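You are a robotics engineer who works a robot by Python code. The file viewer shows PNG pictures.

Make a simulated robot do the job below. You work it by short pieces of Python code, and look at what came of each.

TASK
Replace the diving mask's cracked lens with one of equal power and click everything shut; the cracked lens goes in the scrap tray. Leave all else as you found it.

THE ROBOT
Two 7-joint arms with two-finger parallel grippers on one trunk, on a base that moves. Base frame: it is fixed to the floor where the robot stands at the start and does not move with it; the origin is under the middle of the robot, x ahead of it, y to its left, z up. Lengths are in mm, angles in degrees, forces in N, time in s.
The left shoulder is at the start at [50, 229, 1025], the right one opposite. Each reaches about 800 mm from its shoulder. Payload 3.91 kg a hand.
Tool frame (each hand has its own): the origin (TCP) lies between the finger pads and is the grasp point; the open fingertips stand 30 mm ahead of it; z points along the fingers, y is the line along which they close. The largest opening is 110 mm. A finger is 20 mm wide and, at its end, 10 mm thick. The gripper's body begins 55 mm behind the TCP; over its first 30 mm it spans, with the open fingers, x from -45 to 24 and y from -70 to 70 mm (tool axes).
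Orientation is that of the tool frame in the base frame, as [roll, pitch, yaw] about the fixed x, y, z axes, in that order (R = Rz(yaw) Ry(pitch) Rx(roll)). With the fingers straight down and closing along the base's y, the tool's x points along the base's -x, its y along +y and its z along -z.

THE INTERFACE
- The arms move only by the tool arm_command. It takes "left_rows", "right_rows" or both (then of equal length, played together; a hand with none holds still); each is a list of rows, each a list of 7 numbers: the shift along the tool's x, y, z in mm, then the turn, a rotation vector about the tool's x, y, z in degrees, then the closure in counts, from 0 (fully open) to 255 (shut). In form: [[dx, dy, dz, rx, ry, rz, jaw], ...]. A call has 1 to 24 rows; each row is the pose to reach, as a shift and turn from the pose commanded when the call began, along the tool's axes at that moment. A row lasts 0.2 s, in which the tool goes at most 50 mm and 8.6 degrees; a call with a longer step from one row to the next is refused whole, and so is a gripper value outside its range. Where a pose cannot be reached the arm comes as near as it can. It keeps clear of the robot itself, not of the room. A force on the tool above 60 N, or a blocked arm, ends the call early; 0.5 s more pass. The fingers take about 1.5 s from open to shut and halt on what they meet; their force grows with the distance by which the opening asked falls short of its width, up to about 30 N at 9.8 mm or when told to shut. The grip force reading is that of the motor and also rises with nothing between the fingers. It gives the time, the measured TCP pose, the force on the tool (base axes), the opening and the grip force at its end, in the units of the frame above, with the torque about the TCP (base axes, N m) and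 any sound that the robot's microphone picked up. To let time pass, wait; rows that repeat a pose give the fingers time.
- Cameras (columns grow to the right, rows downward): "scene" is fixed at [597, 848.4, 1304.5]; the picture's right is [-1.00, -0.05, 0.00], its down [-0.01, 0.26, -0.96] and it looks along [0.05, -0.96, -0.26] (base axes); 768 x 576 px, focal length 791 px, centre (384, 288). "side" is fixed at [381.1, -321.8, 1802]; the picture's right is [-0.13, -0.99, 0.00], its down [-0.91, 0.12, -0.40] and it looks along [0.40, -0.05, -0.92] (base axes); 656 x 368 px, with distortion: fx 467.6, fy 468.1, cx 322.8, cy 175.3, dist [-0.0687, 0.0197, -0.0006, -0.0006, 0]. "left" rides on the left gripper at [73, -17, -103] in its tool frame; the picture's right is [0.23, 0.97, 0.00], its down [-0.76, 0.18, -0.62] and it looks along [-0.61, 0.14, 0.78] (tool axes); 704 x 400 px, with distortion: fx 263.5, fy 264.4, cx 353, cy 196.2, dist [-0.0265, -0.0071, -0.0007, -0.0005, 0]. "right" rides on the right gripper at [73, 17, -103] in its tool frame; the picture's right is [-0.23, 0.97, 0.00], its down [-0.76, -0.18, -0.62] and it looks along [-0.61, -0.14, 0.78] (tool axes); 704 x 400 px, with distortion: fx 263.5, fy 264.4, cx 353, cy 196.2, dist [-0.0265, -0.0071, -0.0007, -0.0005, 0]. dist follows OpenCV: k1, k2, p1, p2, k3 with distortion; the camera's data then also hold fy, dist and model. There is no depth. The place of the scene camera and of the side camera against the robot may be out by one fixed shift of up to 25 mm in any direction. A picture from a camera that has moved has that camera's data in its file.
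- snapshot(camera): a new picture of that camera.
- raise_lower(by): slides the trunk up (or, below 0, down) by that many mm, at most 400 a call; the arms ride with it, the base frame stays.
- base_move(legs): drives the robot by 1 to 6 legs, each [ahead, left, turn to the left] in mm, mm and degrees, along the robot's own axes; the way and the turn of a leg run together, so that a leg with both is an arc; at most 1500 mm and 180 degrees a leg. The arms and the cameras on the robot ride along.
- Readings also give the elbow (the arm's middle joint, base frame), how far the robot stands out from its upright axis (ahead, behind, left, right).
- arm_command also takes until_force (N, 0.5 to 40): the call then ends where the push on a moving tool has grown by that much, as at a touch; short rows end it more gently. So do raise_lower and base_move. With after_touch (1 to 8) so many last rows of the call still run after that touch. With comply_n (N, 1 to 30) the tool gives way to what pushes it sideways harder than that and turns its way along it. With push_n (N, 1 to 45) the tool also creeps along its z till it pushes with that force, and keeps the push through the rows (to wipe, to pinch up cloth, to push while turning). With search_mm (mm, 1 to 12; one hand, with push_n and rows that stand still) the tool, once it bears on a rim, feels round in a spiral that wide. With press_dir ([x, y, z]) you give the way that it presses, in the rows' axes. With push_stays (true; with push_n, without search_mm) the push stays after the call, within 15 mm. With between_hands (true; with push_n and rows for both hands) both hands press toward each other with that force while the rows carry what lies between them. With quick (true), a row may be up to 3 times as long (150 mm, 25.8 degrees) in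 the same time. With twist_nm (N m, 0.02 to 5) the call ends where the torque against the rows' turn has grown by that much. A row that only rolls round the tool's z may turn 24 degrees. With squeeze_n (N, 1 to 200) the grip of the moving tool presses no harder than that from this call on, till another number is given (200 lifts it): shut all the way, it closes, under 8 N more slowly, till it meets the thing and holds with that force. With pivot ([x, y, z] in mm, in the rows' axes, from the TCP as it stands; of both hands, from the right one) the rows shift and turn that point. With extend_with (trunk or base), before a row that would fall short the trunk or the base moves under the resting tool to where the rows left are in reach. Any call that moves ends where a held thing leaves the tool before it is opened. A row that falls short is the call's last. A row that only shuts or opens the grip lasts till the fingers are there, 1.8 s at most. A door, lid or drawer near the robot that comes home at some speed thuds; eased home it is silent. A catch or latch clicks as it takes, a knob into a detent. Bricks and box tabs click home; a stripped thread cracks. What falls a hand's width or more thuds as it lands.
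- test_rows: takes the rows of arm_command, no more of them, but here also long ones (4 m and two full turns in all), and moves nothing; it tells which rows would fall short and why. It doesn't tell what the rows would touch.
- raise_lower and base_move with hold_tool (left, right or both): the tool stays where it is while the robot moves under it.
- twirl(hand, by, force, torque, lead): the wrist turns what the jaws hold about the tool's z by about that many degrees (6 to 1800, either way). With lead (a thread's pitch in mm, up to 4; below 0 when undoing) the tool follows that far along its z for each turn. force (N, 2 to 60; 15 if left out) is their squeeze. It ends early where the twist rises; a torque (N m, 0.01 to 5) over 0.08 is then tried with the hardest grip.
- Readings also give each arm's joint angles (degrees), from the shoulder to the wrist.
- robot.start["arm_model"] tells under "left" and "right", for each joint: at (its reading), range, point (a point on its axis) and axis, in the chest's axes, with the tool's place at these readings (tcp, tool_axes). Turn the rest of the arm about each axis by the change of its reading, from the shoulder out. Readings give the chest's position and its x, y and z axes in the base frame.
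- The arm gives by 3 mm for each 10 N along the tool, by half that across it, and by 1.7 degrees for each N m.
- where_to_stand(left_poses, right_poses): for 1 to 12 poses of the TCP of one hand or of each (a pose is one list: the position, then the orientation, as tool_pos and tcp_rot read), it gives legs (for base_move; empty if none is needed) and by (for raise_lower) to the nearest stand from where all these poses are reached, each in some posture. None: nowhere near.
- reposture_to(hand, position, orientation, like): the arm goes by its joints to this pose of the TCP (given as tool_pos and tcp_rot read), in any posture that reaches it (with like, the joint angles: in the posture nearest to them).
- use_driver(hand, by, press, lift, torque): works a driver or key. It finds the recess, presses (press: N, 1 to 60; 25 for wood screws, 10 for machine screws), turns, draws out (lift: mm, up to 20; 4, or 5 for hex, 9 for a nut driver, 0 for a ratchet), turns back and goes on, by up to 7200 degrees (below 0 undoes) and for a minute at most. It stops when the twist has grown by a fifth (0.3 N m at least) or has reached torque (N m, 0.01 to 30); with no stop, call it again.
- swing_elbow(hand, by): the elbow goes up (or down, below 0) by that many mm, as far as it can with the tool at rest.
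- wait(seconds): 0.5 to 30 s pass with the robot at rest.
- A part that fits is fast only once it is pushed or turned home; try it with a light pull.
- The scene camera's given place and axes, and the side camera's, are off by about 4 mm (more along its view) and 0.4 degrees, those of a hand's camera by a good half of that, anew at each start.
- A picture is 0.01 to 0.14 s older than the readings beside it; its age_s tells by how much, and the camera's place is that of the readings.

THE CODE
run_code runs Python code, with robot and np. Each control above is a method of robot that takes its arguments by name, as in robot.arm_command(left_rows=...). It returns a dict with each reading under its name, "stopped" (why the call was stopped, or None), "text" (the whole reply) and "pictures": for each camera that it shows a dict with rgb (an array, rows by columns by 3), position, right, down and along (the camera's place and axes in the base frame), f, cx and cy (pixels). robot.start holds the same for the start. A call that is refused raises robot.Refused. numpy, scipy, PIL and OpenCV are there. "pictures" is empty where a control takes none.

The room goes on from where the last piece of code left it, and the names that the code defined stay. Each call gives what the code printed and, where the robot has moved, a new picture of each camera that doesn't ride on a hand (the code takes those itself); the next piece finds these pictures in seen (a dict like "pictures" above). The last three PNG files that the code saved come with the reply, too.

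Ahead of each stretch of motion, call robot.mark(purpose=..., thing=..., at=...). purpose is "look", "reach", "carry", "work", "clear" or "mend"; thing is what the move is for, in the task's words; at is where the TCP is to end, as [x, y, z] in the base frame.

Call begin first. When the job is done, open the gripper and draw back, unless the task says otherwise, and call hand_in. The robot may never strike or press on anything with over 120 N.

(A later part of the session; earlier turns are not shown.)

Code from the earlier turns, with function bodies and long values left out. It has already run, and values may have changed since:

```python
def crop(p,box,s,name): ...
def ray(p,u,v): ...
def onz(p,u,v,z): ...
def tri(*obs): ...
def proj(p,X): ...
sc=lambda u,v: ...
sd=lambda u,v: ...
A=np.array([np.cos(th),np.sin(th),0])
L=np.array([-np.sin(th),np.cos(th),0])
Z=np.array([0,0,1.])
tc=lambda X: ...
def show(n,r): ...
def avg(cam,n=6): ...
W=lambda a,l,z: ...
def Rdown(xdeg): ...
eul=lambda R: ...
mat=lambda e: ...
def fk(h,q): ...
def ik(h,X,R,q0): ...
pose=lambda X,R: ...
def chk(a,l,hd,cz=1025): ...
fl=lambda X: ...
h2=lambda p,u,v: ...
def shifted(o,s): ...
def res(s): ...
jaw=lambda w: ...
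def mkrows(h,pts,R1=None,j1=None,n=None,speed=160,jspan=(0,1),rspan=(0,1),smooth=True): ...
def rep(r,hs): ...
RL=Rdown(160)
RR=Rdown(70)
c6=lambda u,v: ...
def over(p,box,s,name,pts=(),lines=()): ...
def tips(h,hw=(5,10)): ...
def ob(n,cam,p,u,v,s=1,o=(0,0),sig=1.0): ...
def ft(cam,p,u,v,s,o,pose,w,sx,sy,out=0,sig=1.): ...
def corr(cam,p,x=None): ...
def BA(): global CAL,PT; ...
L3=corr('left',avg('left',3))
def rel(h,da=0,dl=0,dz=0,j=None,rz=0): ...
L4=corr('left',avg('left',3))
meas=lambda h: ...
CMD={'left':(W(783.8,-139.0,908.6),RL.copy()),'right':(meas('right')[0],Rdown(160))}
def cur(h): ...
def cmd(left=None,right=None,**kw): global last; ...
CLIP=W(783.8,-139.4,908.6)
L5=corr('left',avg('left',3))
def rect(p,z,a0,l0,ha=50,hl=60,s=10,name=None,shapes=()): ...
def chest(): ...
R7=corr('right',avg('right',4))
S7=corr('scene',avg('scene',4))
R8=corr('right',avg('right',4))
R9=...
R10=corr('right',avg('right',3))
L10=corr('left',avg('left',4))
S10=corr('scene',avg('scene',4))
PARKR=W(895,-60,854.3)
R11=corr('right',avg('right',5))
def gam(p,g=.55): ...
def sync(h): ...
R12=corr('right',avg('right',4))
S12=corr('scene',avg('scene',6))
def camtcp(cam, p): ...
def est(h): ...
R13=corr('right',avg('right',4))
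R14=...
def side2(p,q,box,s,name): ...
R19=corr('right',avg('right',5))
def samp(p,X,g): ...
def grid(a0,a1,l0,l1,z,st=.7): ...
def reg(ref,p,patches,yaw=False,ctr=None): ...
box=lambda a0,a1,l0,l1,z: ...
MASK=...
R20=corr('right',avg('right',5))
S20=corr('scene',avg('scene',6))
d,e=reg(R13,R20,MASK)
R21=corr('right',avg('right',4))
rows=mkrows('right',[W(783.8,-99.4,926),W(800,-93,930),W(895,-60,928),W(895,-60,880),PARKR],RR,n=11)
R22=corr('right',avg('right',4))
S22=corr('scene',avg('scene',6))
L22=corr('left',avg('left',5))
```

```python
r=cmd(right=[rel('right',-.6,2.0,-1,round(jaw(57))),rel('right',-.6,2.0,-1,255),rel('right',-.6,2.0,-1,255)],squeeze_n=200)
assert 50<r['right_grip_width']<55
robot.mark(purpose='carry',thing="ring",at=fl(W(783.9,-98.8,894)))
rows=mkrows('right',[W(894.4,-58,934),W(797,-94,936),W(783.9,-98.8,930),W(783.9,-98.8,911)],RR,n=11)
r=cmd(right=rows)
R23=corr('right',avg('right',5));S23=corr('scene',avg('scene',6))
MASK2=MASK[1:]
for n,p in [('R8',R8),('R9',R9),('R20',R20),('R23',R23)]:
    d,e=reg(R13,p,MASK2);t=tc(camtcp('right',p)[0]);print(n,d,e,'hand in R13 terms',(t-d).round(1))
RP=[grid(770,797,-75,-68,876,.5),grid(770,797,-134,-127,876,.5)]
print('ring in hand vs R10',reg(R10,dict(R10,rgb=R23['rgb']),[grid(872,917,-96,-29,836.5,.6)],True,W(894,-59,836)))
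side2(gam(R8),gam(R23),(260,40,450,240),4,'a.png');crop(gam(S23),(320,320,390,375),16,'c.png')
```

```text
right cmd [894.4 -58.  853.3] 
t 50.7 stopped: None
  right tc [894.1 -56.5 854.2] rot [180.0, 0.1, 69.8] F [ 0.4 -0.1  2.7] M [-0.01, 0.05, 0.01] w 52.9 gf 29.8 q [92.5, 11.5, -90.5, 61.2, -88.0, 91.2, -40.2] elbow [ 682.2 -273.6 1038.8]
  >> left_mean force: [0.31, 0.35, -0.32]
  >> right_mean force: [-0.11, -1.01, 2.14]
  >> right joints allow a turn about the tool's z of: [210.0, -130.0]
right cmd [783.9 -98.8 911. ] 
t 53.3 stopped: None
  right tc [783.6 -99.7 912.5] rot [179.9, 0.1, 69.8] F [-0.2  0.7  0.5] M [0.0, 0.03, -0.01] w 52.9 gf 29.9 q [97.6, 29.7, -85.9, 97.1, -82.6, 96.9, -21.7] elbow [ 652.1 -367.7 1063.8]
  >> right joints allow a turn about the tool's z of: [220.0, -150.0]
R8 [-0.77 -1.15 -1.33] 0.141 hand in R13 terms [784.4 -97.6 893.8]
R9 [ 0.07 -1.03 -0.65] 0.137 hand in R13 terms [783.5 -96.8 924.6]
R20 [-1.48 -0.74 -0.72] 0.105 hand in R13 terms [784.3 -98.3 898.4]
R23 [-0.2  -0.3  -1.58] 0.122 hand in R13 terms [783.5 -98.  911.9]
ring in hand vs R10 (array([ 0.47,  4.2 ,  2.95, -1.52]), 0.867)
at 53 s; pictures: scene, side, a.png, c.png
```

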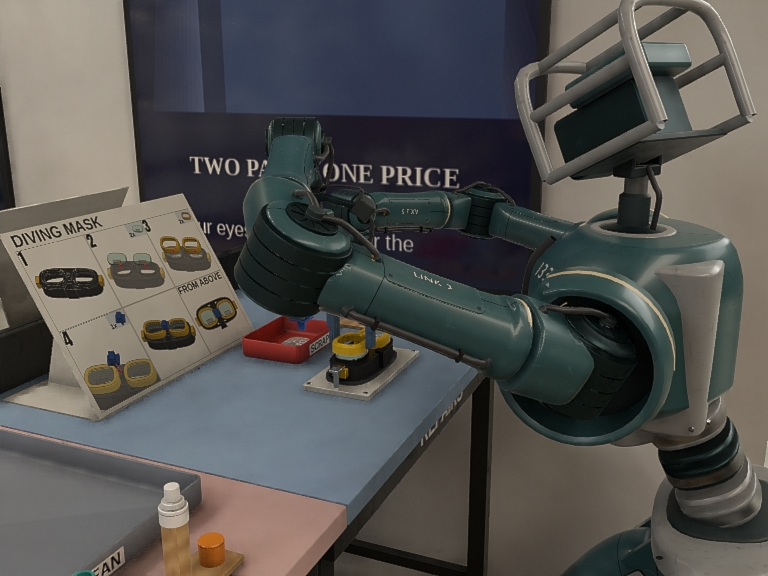

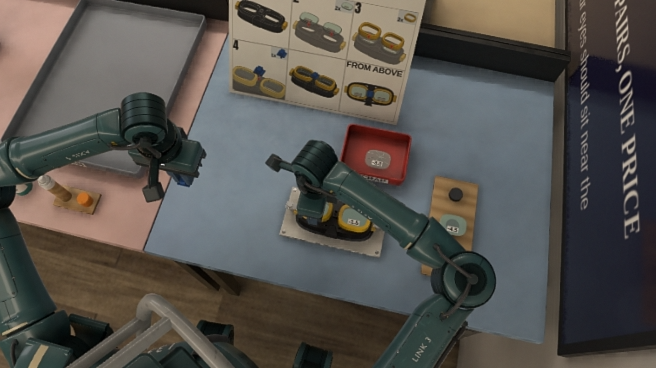

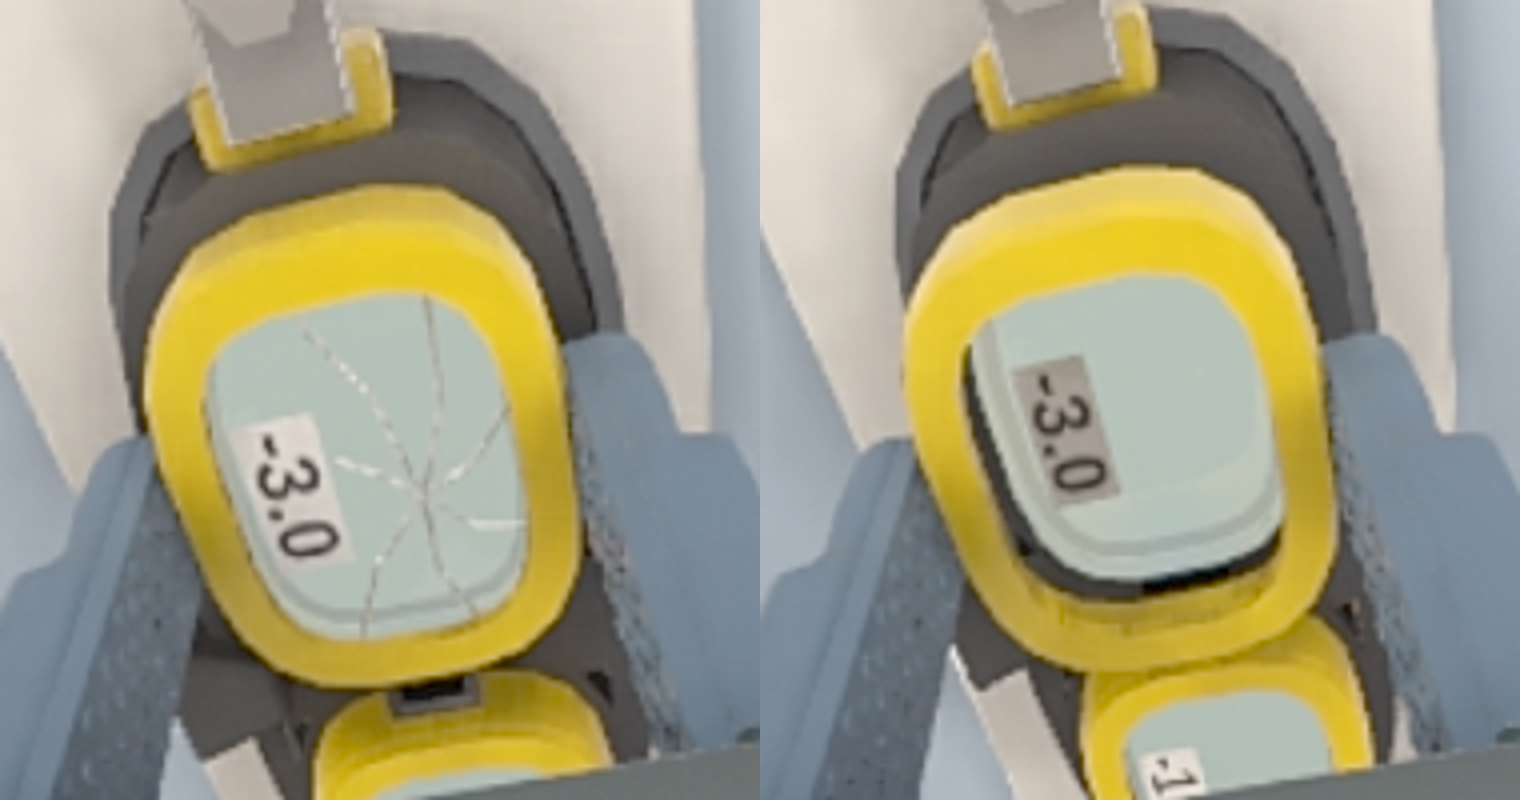

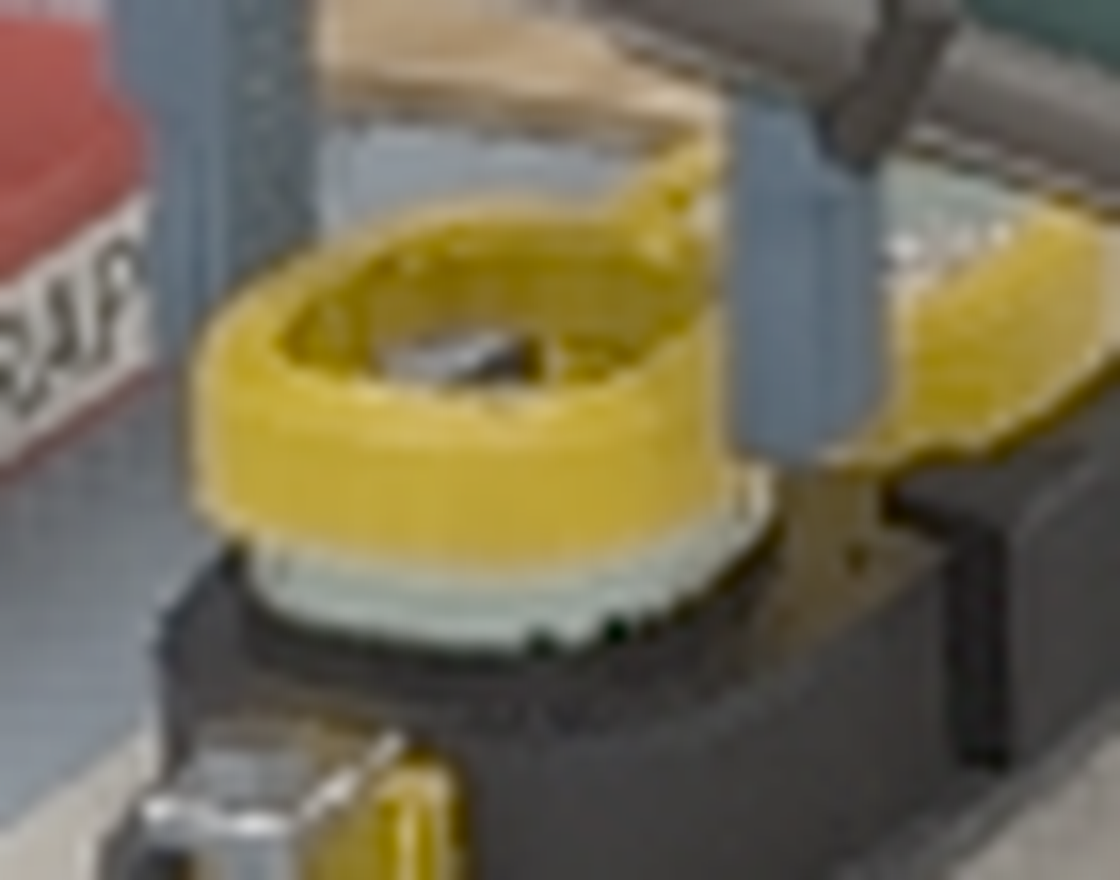

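```python
def yel(p):
    f=p['rgb'].astype(float);y=(np.minimum(f[...,0],f[...,1]*1.3)-f[...,2])
    m=np.clip((y-25)/70,0,1)*255
    return dict(p,rgb=np.repeat(m[...,None],3,2))
RP=[grid(752,815,-122,-55,876,.6),grid(756,771,-136,-122,876,.5)]
for n,p in [('R9',R9),('R10',R10),('R22',R22),('R23',R23)]:
    print(n,reg(yel(R8),dict(R8,rgb=yel(p)['rgb']),RP,True,W(783.3,-98.8,876)))
a=yel(R8)['rgb'][...,0];b=yel(R23)['rgb'][...,0]
crop(np.stack([a,b,b],2).astype(np.uint8),(280,70,420,225),6,'a.png')
rect(R23,892.4,783,-100,name='b.png');rect(R23,871,783,-100,name='c.png');print(tc(camtcp('right',R23)[0]))
```

```text
R9 (array([-0.13,  0.  , -0.63, -0.26]), 0.384)
R10 (array([-0.17, -0.48, -0.96,  0.06]), 0.223)
R22 (array([-0.81,  1.97, -2.35,  0.25]), 0.239)
R23 (array([-0.15,  1.77, -1.82, -0.5 ]), 0.319)
[783.3 -98.3 910.3]
at 53 s; pictures: a.png, b.png, c.png
```

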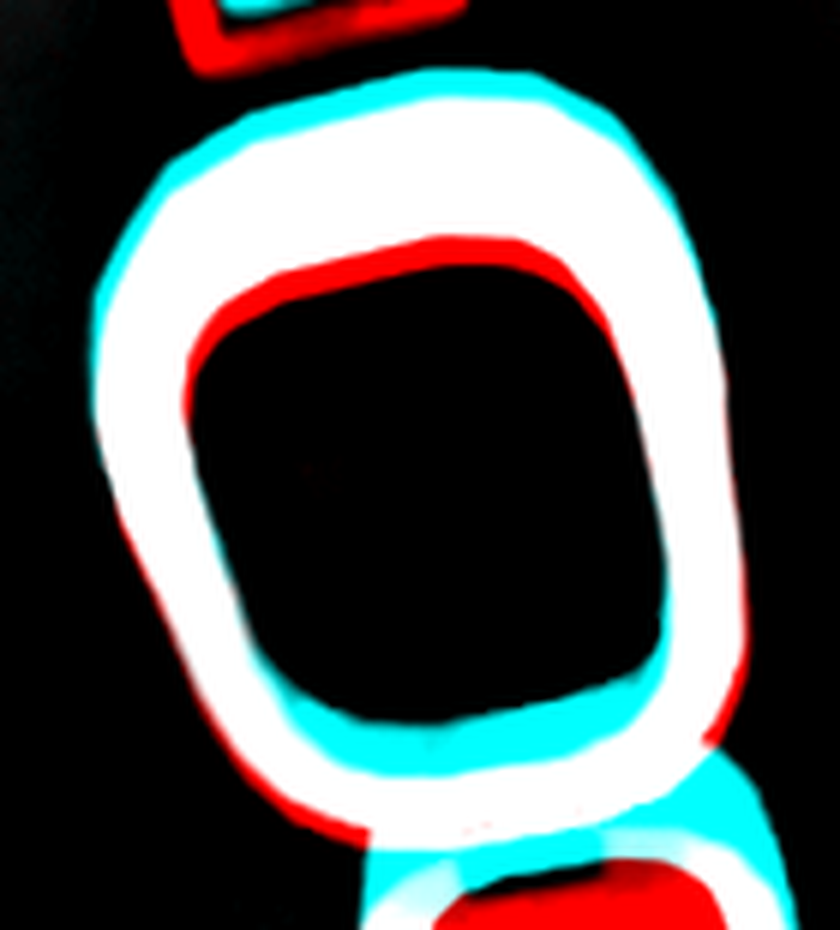

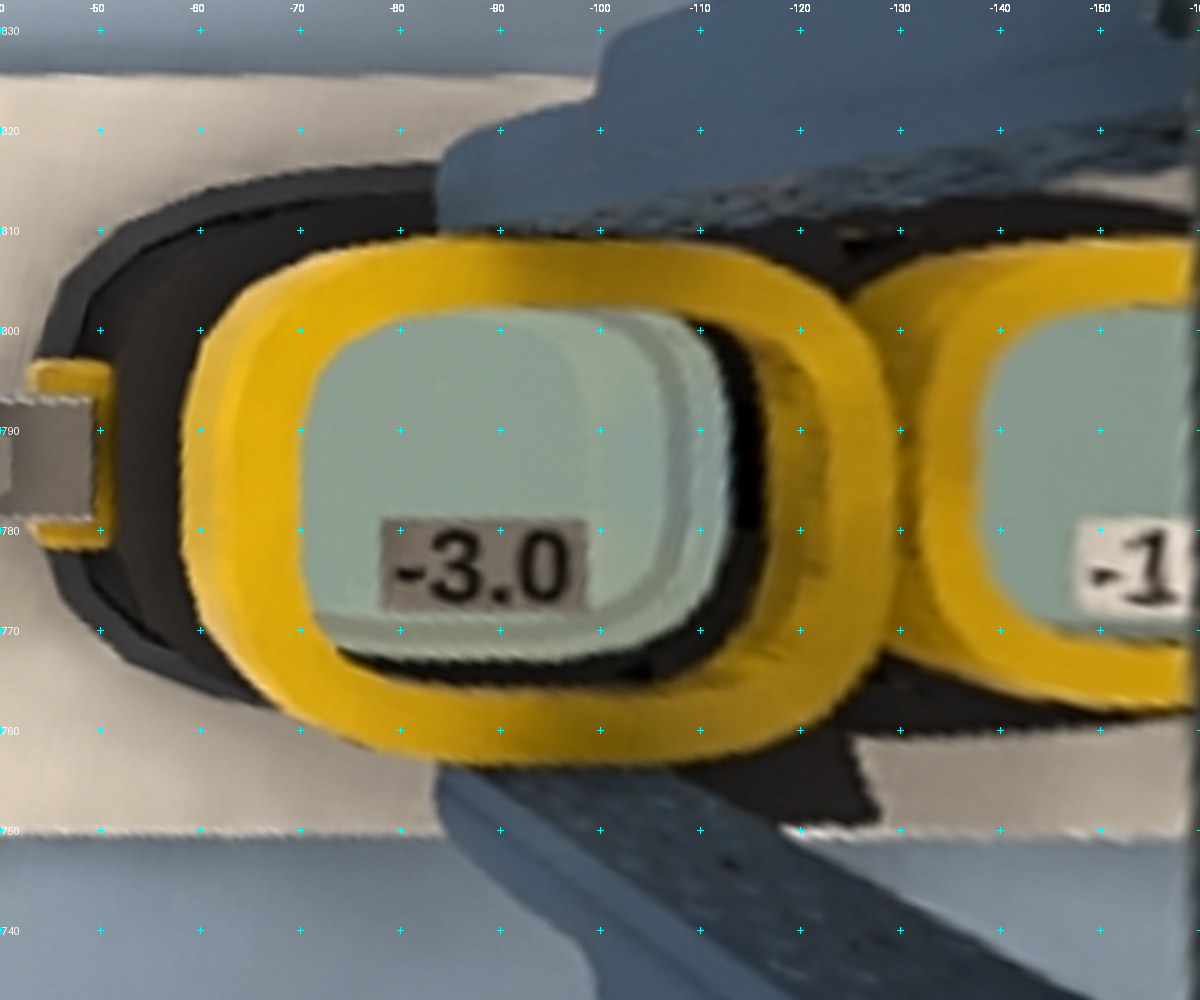

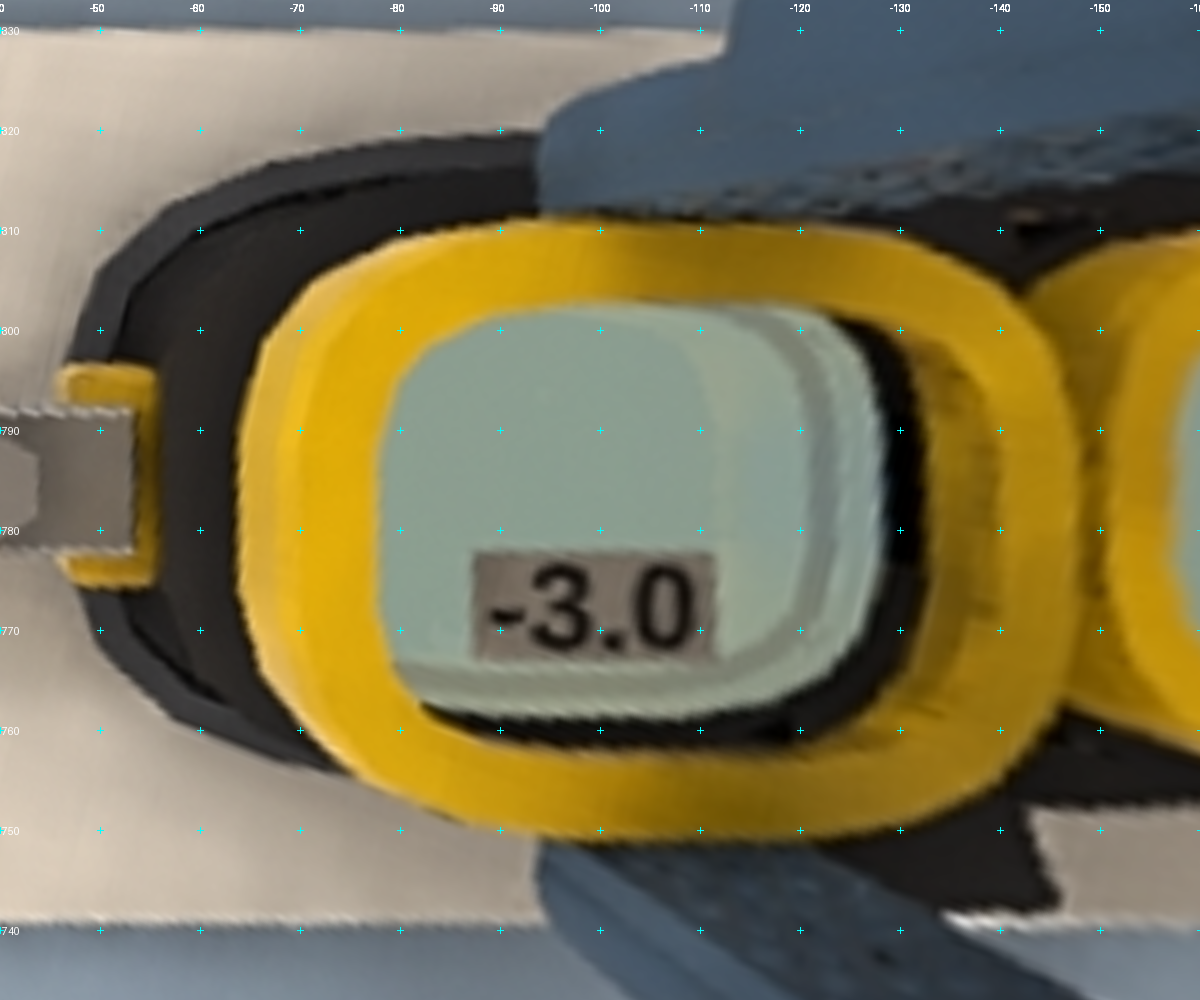

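```python
r=cmd(right=[rel('right',.7,-1.1,-z) for z in (1.5,3,5,7,9,11,13,14.5,16,17.5,19)],until_force=5)
R24=corr('right',avg('right',5));S24=corr('scene',avg('scene',6))
d,e=reg(R13,R24,MASK2);t=tc(camtcp('right',R24)[0]);print(d,e,'hand in R13 terms',(t-d).round(1))
print(reg(yel(R8),dict(R8,rgb=yel(R24)['rgb']),RP,True,W(783.3,-98.8,876)))
side2(gam(R8),gam(R24),(260,40,450,240),4,'a.png');side2(gam(S7),gam(S24),(325,325,385,375),12,'c.png')
```

```text
right cmd [784.6 -99.9 892. ] (STOPPED: cmd stale)
t 55.5 stopped: stopped in row 8 (right hand): the force on the tool changed by as much as was asked; the commanded pose now lies on the row's line, as far along as the tool got
  right tc [ 785.1 -100.1  902.9] rot [179.9, 0.1, 69.8] F [-0.2  0.   0.1] M [0.01, 0.06, 0.0] w 52.9 gf 29.8 q [97.9, 29.9, -87.8, 97.2, -82.6, 95.3, -22.1] elbow [ 652.7 -368.6 1063. ]
  >> right joints allow a turn about the tool's z of: [220.0, -150.0]
  >> stopped in row 8 (right hand): the force on the tool changed by as much as was asked; the commanded pose now lies on the row's line, as far along as the tool got
[-1.73 -0.55 -0.36] 0.12 hand in R13 terms [784.8 -99.4 902.7]
(array([-0.13,  1.75, -1.79, -0.47]), 0.203)
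at 55 s; pictures: scene, side, a.png, c.png
```

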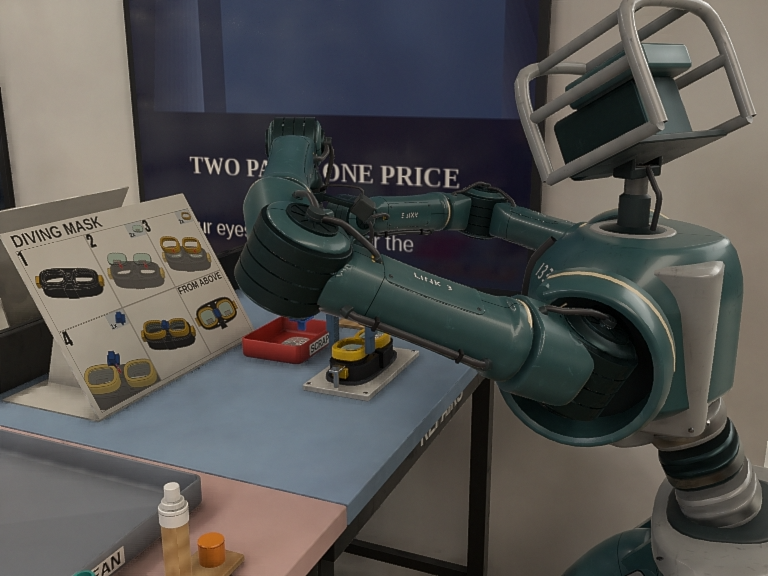

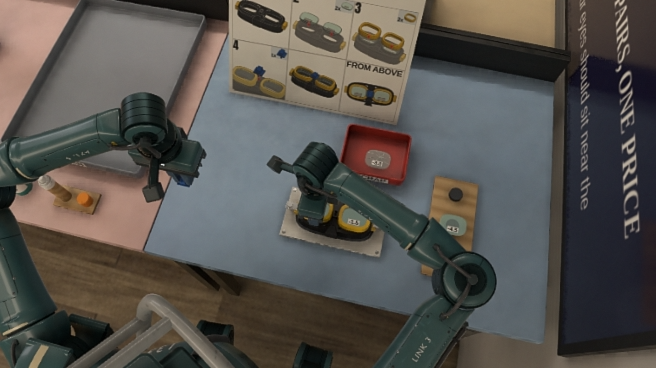

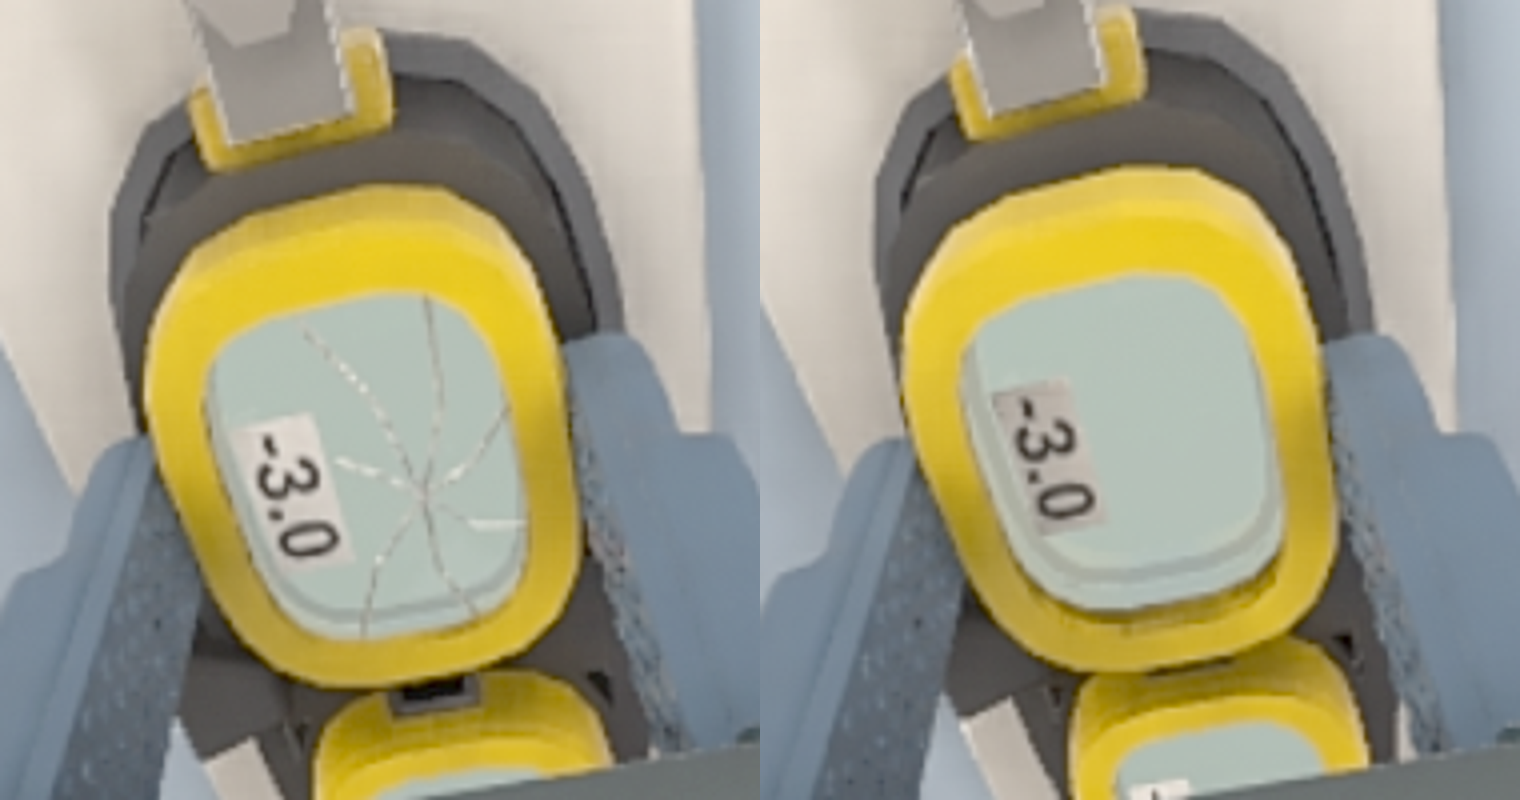

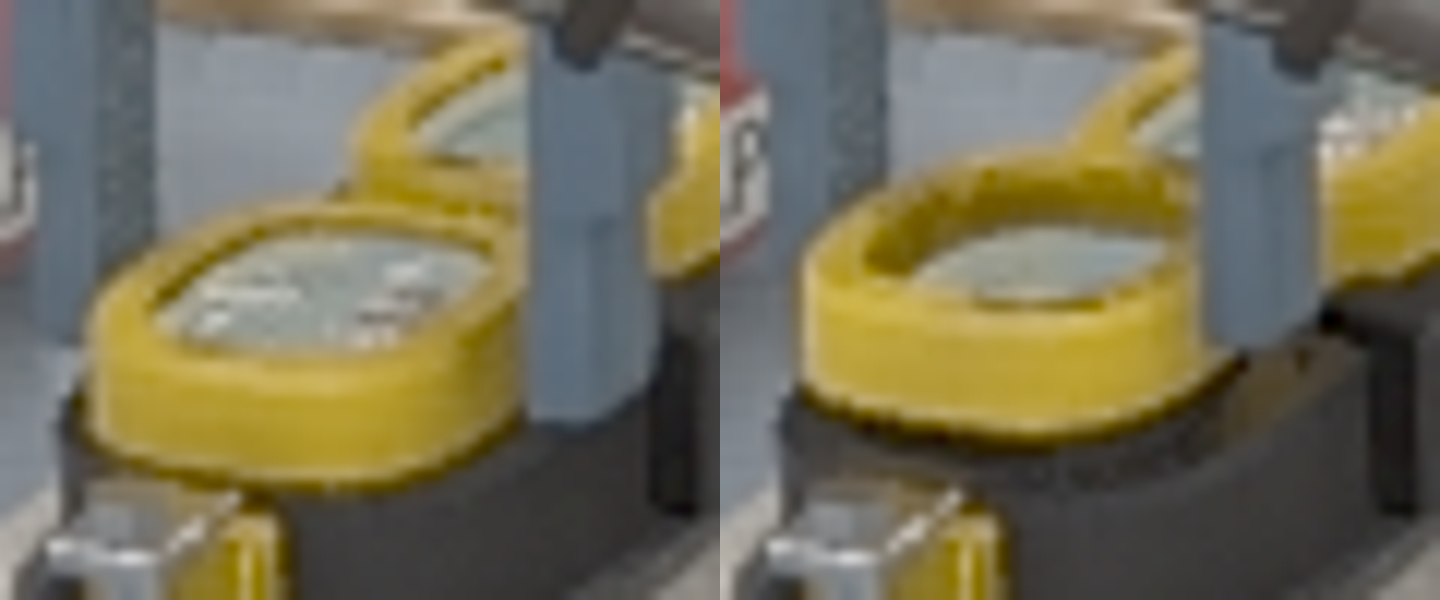

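```python
CMD['right']=(W(784.6,-99.9,902.3),CMD['right'][1])
robot.mark(purpose='work',thing="ring",at=fl(W(784.5,-99.9,895)))
r=cmd(right=[rel('right',-.2,0,-z) for z in (1.5,3,4.2,5,5,5)])
R25=corr('right',avg('right',4))
d,e=reg(R13,R25,MASK2);t=tc(camtcp('right',R25)[0]);print(d,e,'hand in R13 terms',(t-d).round(1))
print(reg(yel(R8),dict(R8,rgb=yel(R25)['rgb']),RP,True,W(783.3,-98.8,876)))
print('M tc',np.array([np.dot(r['right_moment'],v) for v in (A,L,Z)]).round(3))
```

```text
right cmd [784.4 -99.9 897.3] 
t 56.9 stopped: None
  right tc [ 785.1 -101.   897.6] rot [179.7, 0.5, 69.6] F [ 0.3 -2.3  2.3] M [-0.11, 0.06, -0.02] w 52.9 gf 30.1 q [97.6, 29.9, -88.1, 97.5, -83.0, 95.0, -21.7] elbow [ 655.1 -370.2 1058.6]
  >> left_mean force: [0.58, 0.02, -0.04]
  >> right_mean force: [-0.51, -2.75, 3.3]
  >> right joints allow a turn about the tool's z of: [190.0, -150.0]
[-1.51 -1.16 -0.7 ] 0.131 hand in R13 terms [784.2 -99.1 898.7]
(array([-0.04,  1.83, -1.3 , -0.22]), 0.08)
M tc [-0.124  0.019 -0.02 ]
at 57 s; pictures: scene, side
```

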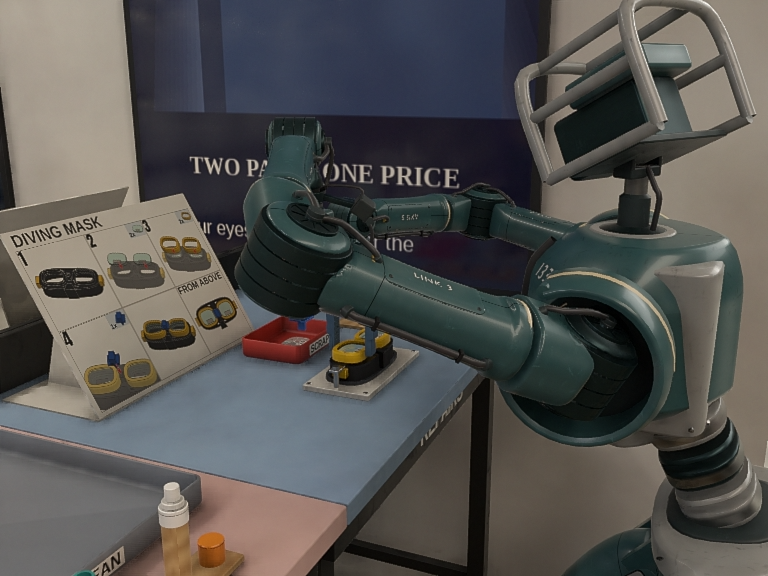

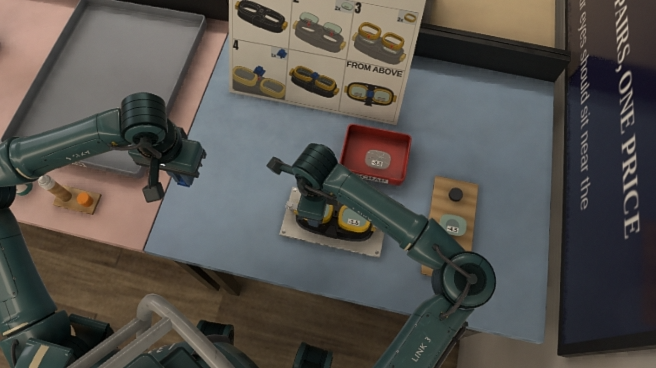

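```python
r=cmd(right=[rel('right',0,-.4,-z) for z in (1.3,2.6,3.9,5.2,6.5,7.8,7.8,7.8)],until_force=32)
R26=corr('right',avg('right',4));S26=corr('scene',avg('scene',6))
d,e=reg(R13,R26,MASK2);t=tc(camtcp('right',R26)[0]);print(d,e,'hand in R13 terms',(t-d).round(1))
print(reg(yel(R8),dict(R8,rgb=yel(R26)['rgb']),RP,True,W(783.3,-98.8,876)))
print('M tc',np.array([np.dot(r['right_moment'],v) for v in (A,L,Z)]).round(3))
side2(gam(R8),gam(R26),(260,40,450,240),4,'a.png');side2(gam(S7),gam(S26),(325,325,385,375),12,'c.png')
```

```text
right cmd [ 784.4 -100.3  889.5] 
t 58.6 stopped: None
  right tc [ 784.7 -100.   893.4] rot [179.8, 0.1, 69.7] F [ 1.7 -3.6  9.9] M [-0.01, 0.16, 0.0] w 52.9 gf 29.9 q [97.1, 30.1, -88.2, 97.6, -83.4, 94.6, -21.9] elbow [ 653.5 -370.6 1060.3]
  >> left_mean force: [-0.14, 0.3, -0.12]
  >> right_mean force: [-0.01, -3.21, 9.89]
  >> right joints allow a turn about the tool's z of: [190.0, -150.0]
  >> heard: snap
[-0.61 -1.31 -0.24] 0.12 hand in R13 terms [784.3 -99.5 895.1]
(array([-0.01,  1.79, -1.26, -0.03]), 0.055)
M tc [-0.064  0.147  0.   ]
at 59 s; pictures: scene, side, a.png, c.png
```

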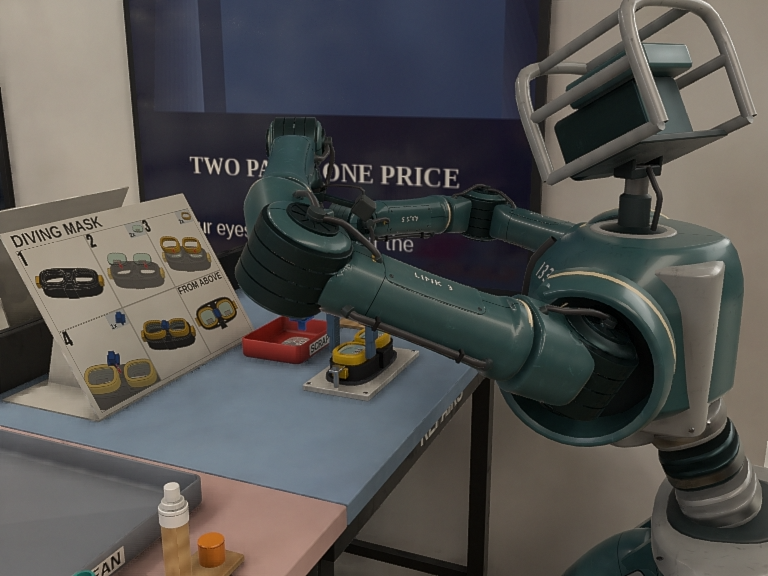

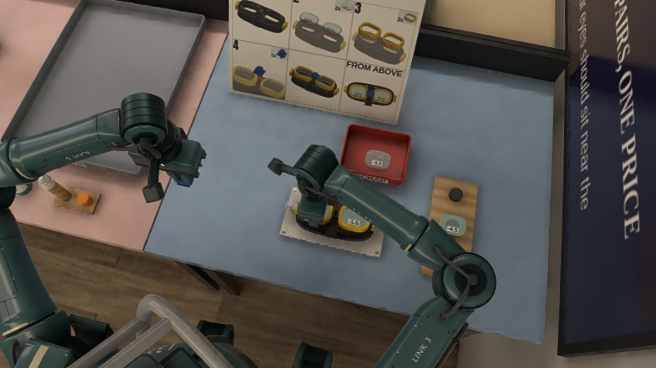

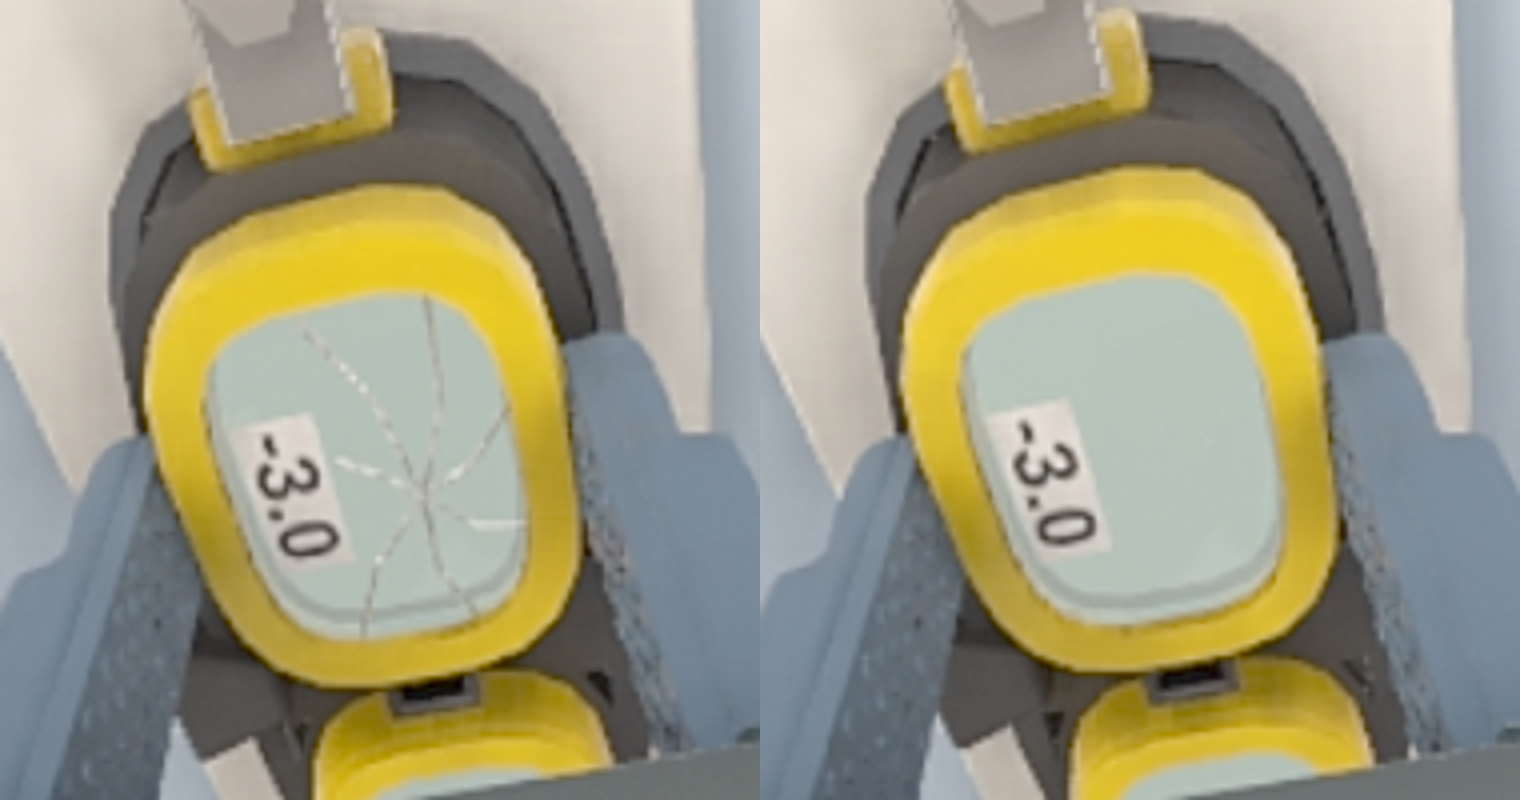

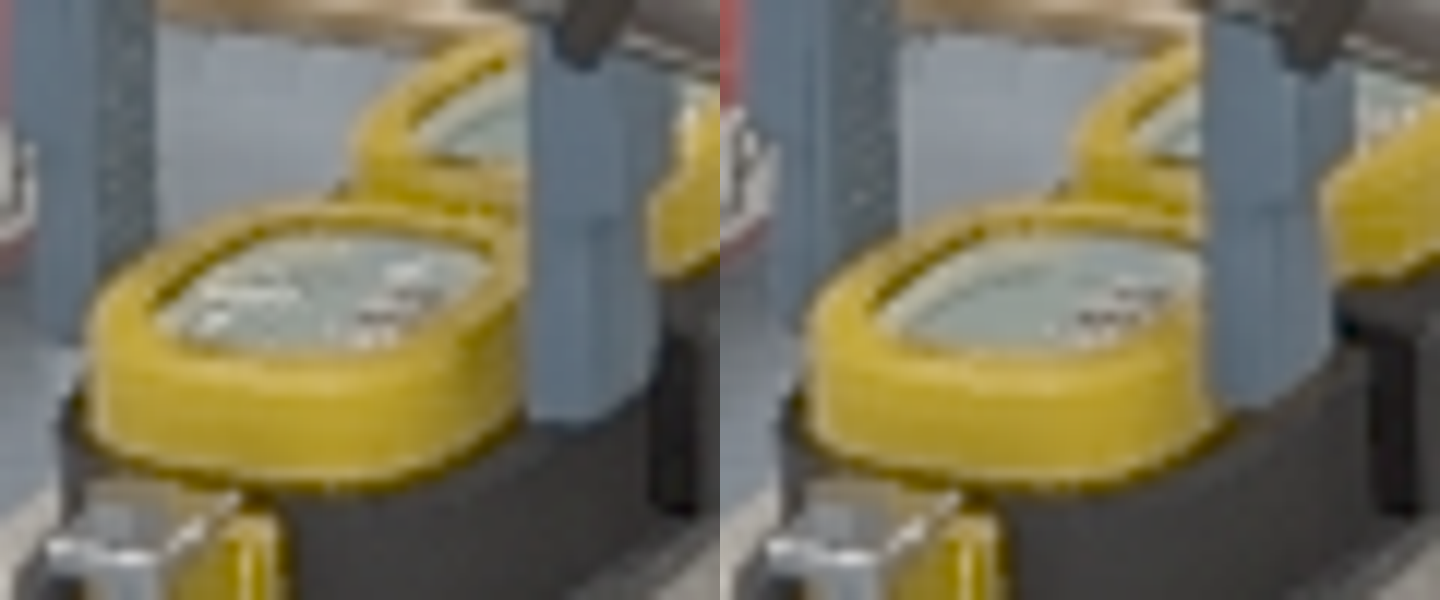

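```python
r=cmd(right=[rel('right',0,-.2,z) for z in (2,3.6,4.7,4.7,4.7)])
R27=corr('right',avg('right',3))
d,e=reg(R13,R27,MASK2);t=tc(camtcp('right',R27)[0]);print(d,e,'hand in R13 terms',(t-d).round(1))
```

```text
right cmd [ 784.4 -100.5  894.2] 
t 59.7 stopped: None
  right tc [ 784.7 -100.   893.4] rot [179.8, 0.1, 69.7] F [ 1.3 -2.4  2.5] M [-0.01, 0.06, 0.01] w 52.9 gf 29.4 q [97.2, 30.1, -88.2, 97.6, -83.3, 94.6, -21.9] elbow [ 653.5 -370.6 1060.3]
  >> left_mean force: [-0.07, 0.17, 0.03]
  >> right_mean force: [-0.03, -2.46, 2.47]
  >> right joints allow a turn about the tool's z of: [190.0, -150.0]
[-0.59 -1.31 -0.18] 0.122 hand in R13 terms [784.4 -99.5 895.2]
at 60 s; pictures: scene, side
```

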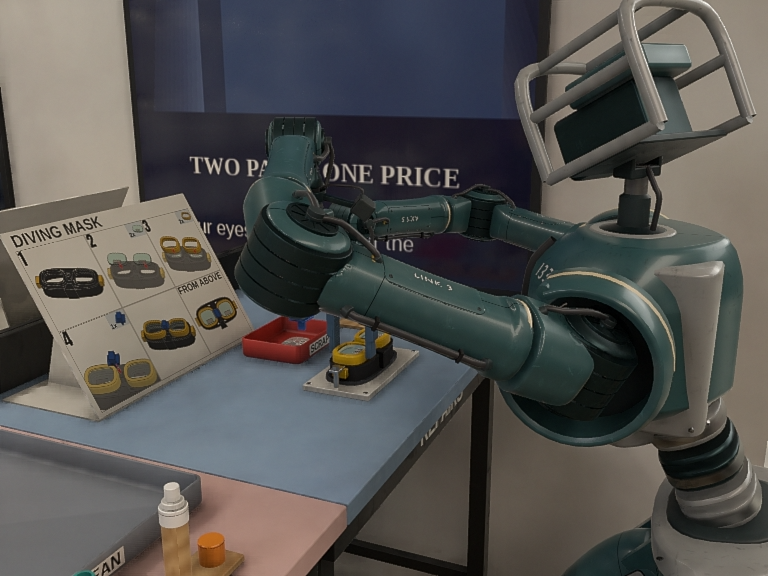

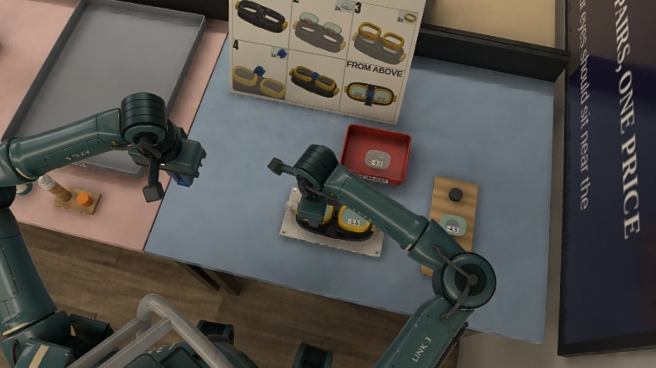

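```python
r=cmd(right=[rel('right',0,0,z) for z in (1.2,2.2,2.8,2.8,2.8)])
R27=corr('right',avg('right',3))
d,e=reg(R13,R27,MASK2);t=tc(camtcp('right',R27)[0]);print(d,e,'hand in R13 terms',(t-d).round(1))
```

```text
right cmd [ 784.4 -100.5  897. ] 
t 60.8 stopped: None
  right tc [ 784.8 -100.   893.4] rot [179.9, 0.2, 69.7] F [-2.3 -4.2 -4. ] M [0.14, -0.13, -0.02] w 52.9 gf 30.3 q [97.2, 30.0, -88.2, 97.5, -83.3, 94.7, -21.9] elbow [ 653.  -370.2 1058.7]
  >> left_mean force: [0.17, 0.02, 0.3]
  >> right_mean force: [-2.28, -2.24, -3.93]
  >> right joints allow a turn about the tool's z of: [190.0, -150.0]
[-0.76 -0.73 -0.91] 0.129 hand in R13 terms [784.4 -99.7 895. ]
at 61 s; pictures: scene, side
```

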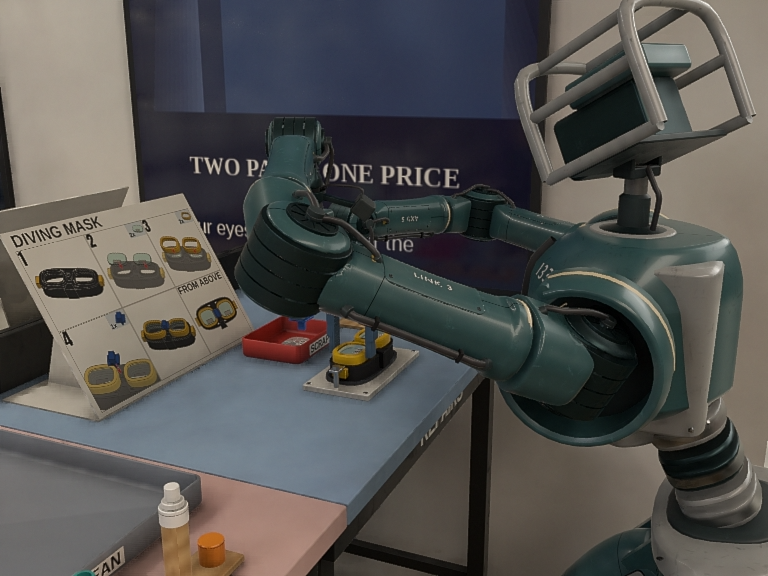

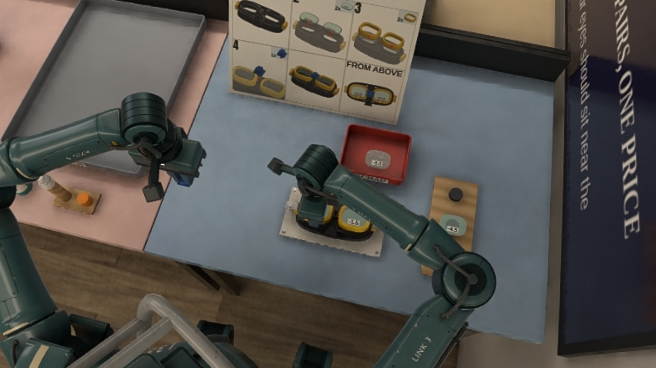

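```python
HOMER=W(800,-385,1000)
robot.mark(purpose='clear',thing="ring",at=fl(HOMER))
r=cmd(right=[rel('right',j=round(jaw(66)))])
rr=mkrows('right',[W(784.4,-100.5,975),HOMER],RR,0,n=9,jspan=(.25,1))
t=robot.test_rows(right_rows=rr)['text'];print(t);assert 'every row' in t
r=cmd(right=rr);assert not r['stopped']
robot.mark(purpose='carry',thing="diving mask's bridge clip",at=fl(CLIP))
lr=mkrows('left',[W(780,-118,995),CLIP+55*Z,CLIP+16*Z],RL,n=12)
t=robot.test_rows(left_rows=lr)['text'];print(t);assert 'every row' in t
r=cmd(left=lr)
L28=corr('left',avg('left',5));S28=corr('scene',avg('scene',6))
MASKL=[grid(758,782,-215,-165,875),grid(758,805,-74,-64,876),grid(773,793,-55,-30,856),grid(773,793,-250,-225,856)]
for n,p in [('L4',L4),('L3',L3),('L5',L5),('L28',L28)]:
    d,e=reg(L4,p,MASKL,True,W(783,-139,876));t=tc(camtcp('left',p)[0]);print(n,d,e,'hand in L4 terms',(t-d[:3]).round(1),eul(camtcp('left',p)[1]).round(1))
side2(gam(L4),gam(L28),(270,70,440,200),4,'a.png');crop(gam(S28),(330,310,395,365),16,'c.png')
```

```text
right cmd [ 784.4 -100.5  897. ] 
t 61.8 stopped: None
  right tc [784.8 -99.9 893.5] rot [179.9, 0.1, 69.7] F [ 0.4 -0.4 -0.9] M [0.0, 0.01, -0.01] w 65.8 gf 0.1 q [97.2, 30.2, -88.1, 97.6, -83.3, 94.6, -21.9] elbow [ 653.8 -372.2 1060.5]
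  >> left_mean force: [-0.19, 0.17, -0.19]
  >> right_mean force: [-0.1, -0.54, -0.34]
  >> right joints allow a turn about the tool's z of: [190.0, -150.0]
every row is in reach
right cmd [ 800. -385. 1000.] 
t 64.1 stopped: None
  right tc [ 802.4 -387.4 1001. ] rot [-179.7, -0.2, 70.2] F [-0.6 -0.6  1. ] M [0.0, 0.0, 0.0] w 109.7 gf 0.0 q [109.3, 59.5, -86.8, 82.7, -82.0, 111.0, -65.2] elbow [ 541.5 -486.6 1081. ]
  >> right joints allow a turn about the tool's z of: [240.0, -100.0]
every row is in reach
left cmd [ 783.8 -139.4  924.6] 
t 66.9 stopped: None
  left tc [ 786.6 -139.1  923.8] rot [-179.9, 0.1, 159.8] F [ 0.8  0.6 -0.8] M [-0.01, 0.03, -0.03] w 10.7 gf 29.9 q [105.9, -13.6, -95.6, 56.5, -72.1, 90.9, -110.7] elbow [ 665.1  135.4 1104.6]
  >> left joints allow a turn about the tool's z of: [60.0, -280.0]
L4 [0. 0. 0. 0.] 0.0 hand in L4 terms [ 785.9 -138.9  909.1] [180.    0.1 159.7]
L3 [-1.13  0.58  0.54  0.09] 0.118 hand in L4 terms [ 785.9 -138.1  909.4] [179.9   0.1 159.7]
L5 [ 0.98  0.15 -0.27  0.06] 0.376 hand in L4 terms [ 785.  -138.5  942.1] [179.8   0.1 159.8]
L28 [ 0.62 -0.05 -0.47 -0.11] 0.272 hand in L4 terms [ 786.9 -139.   924.5] [179.8   0.1 159.6]
at 67 s; pictures: scene, side, a.png, c.png
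```

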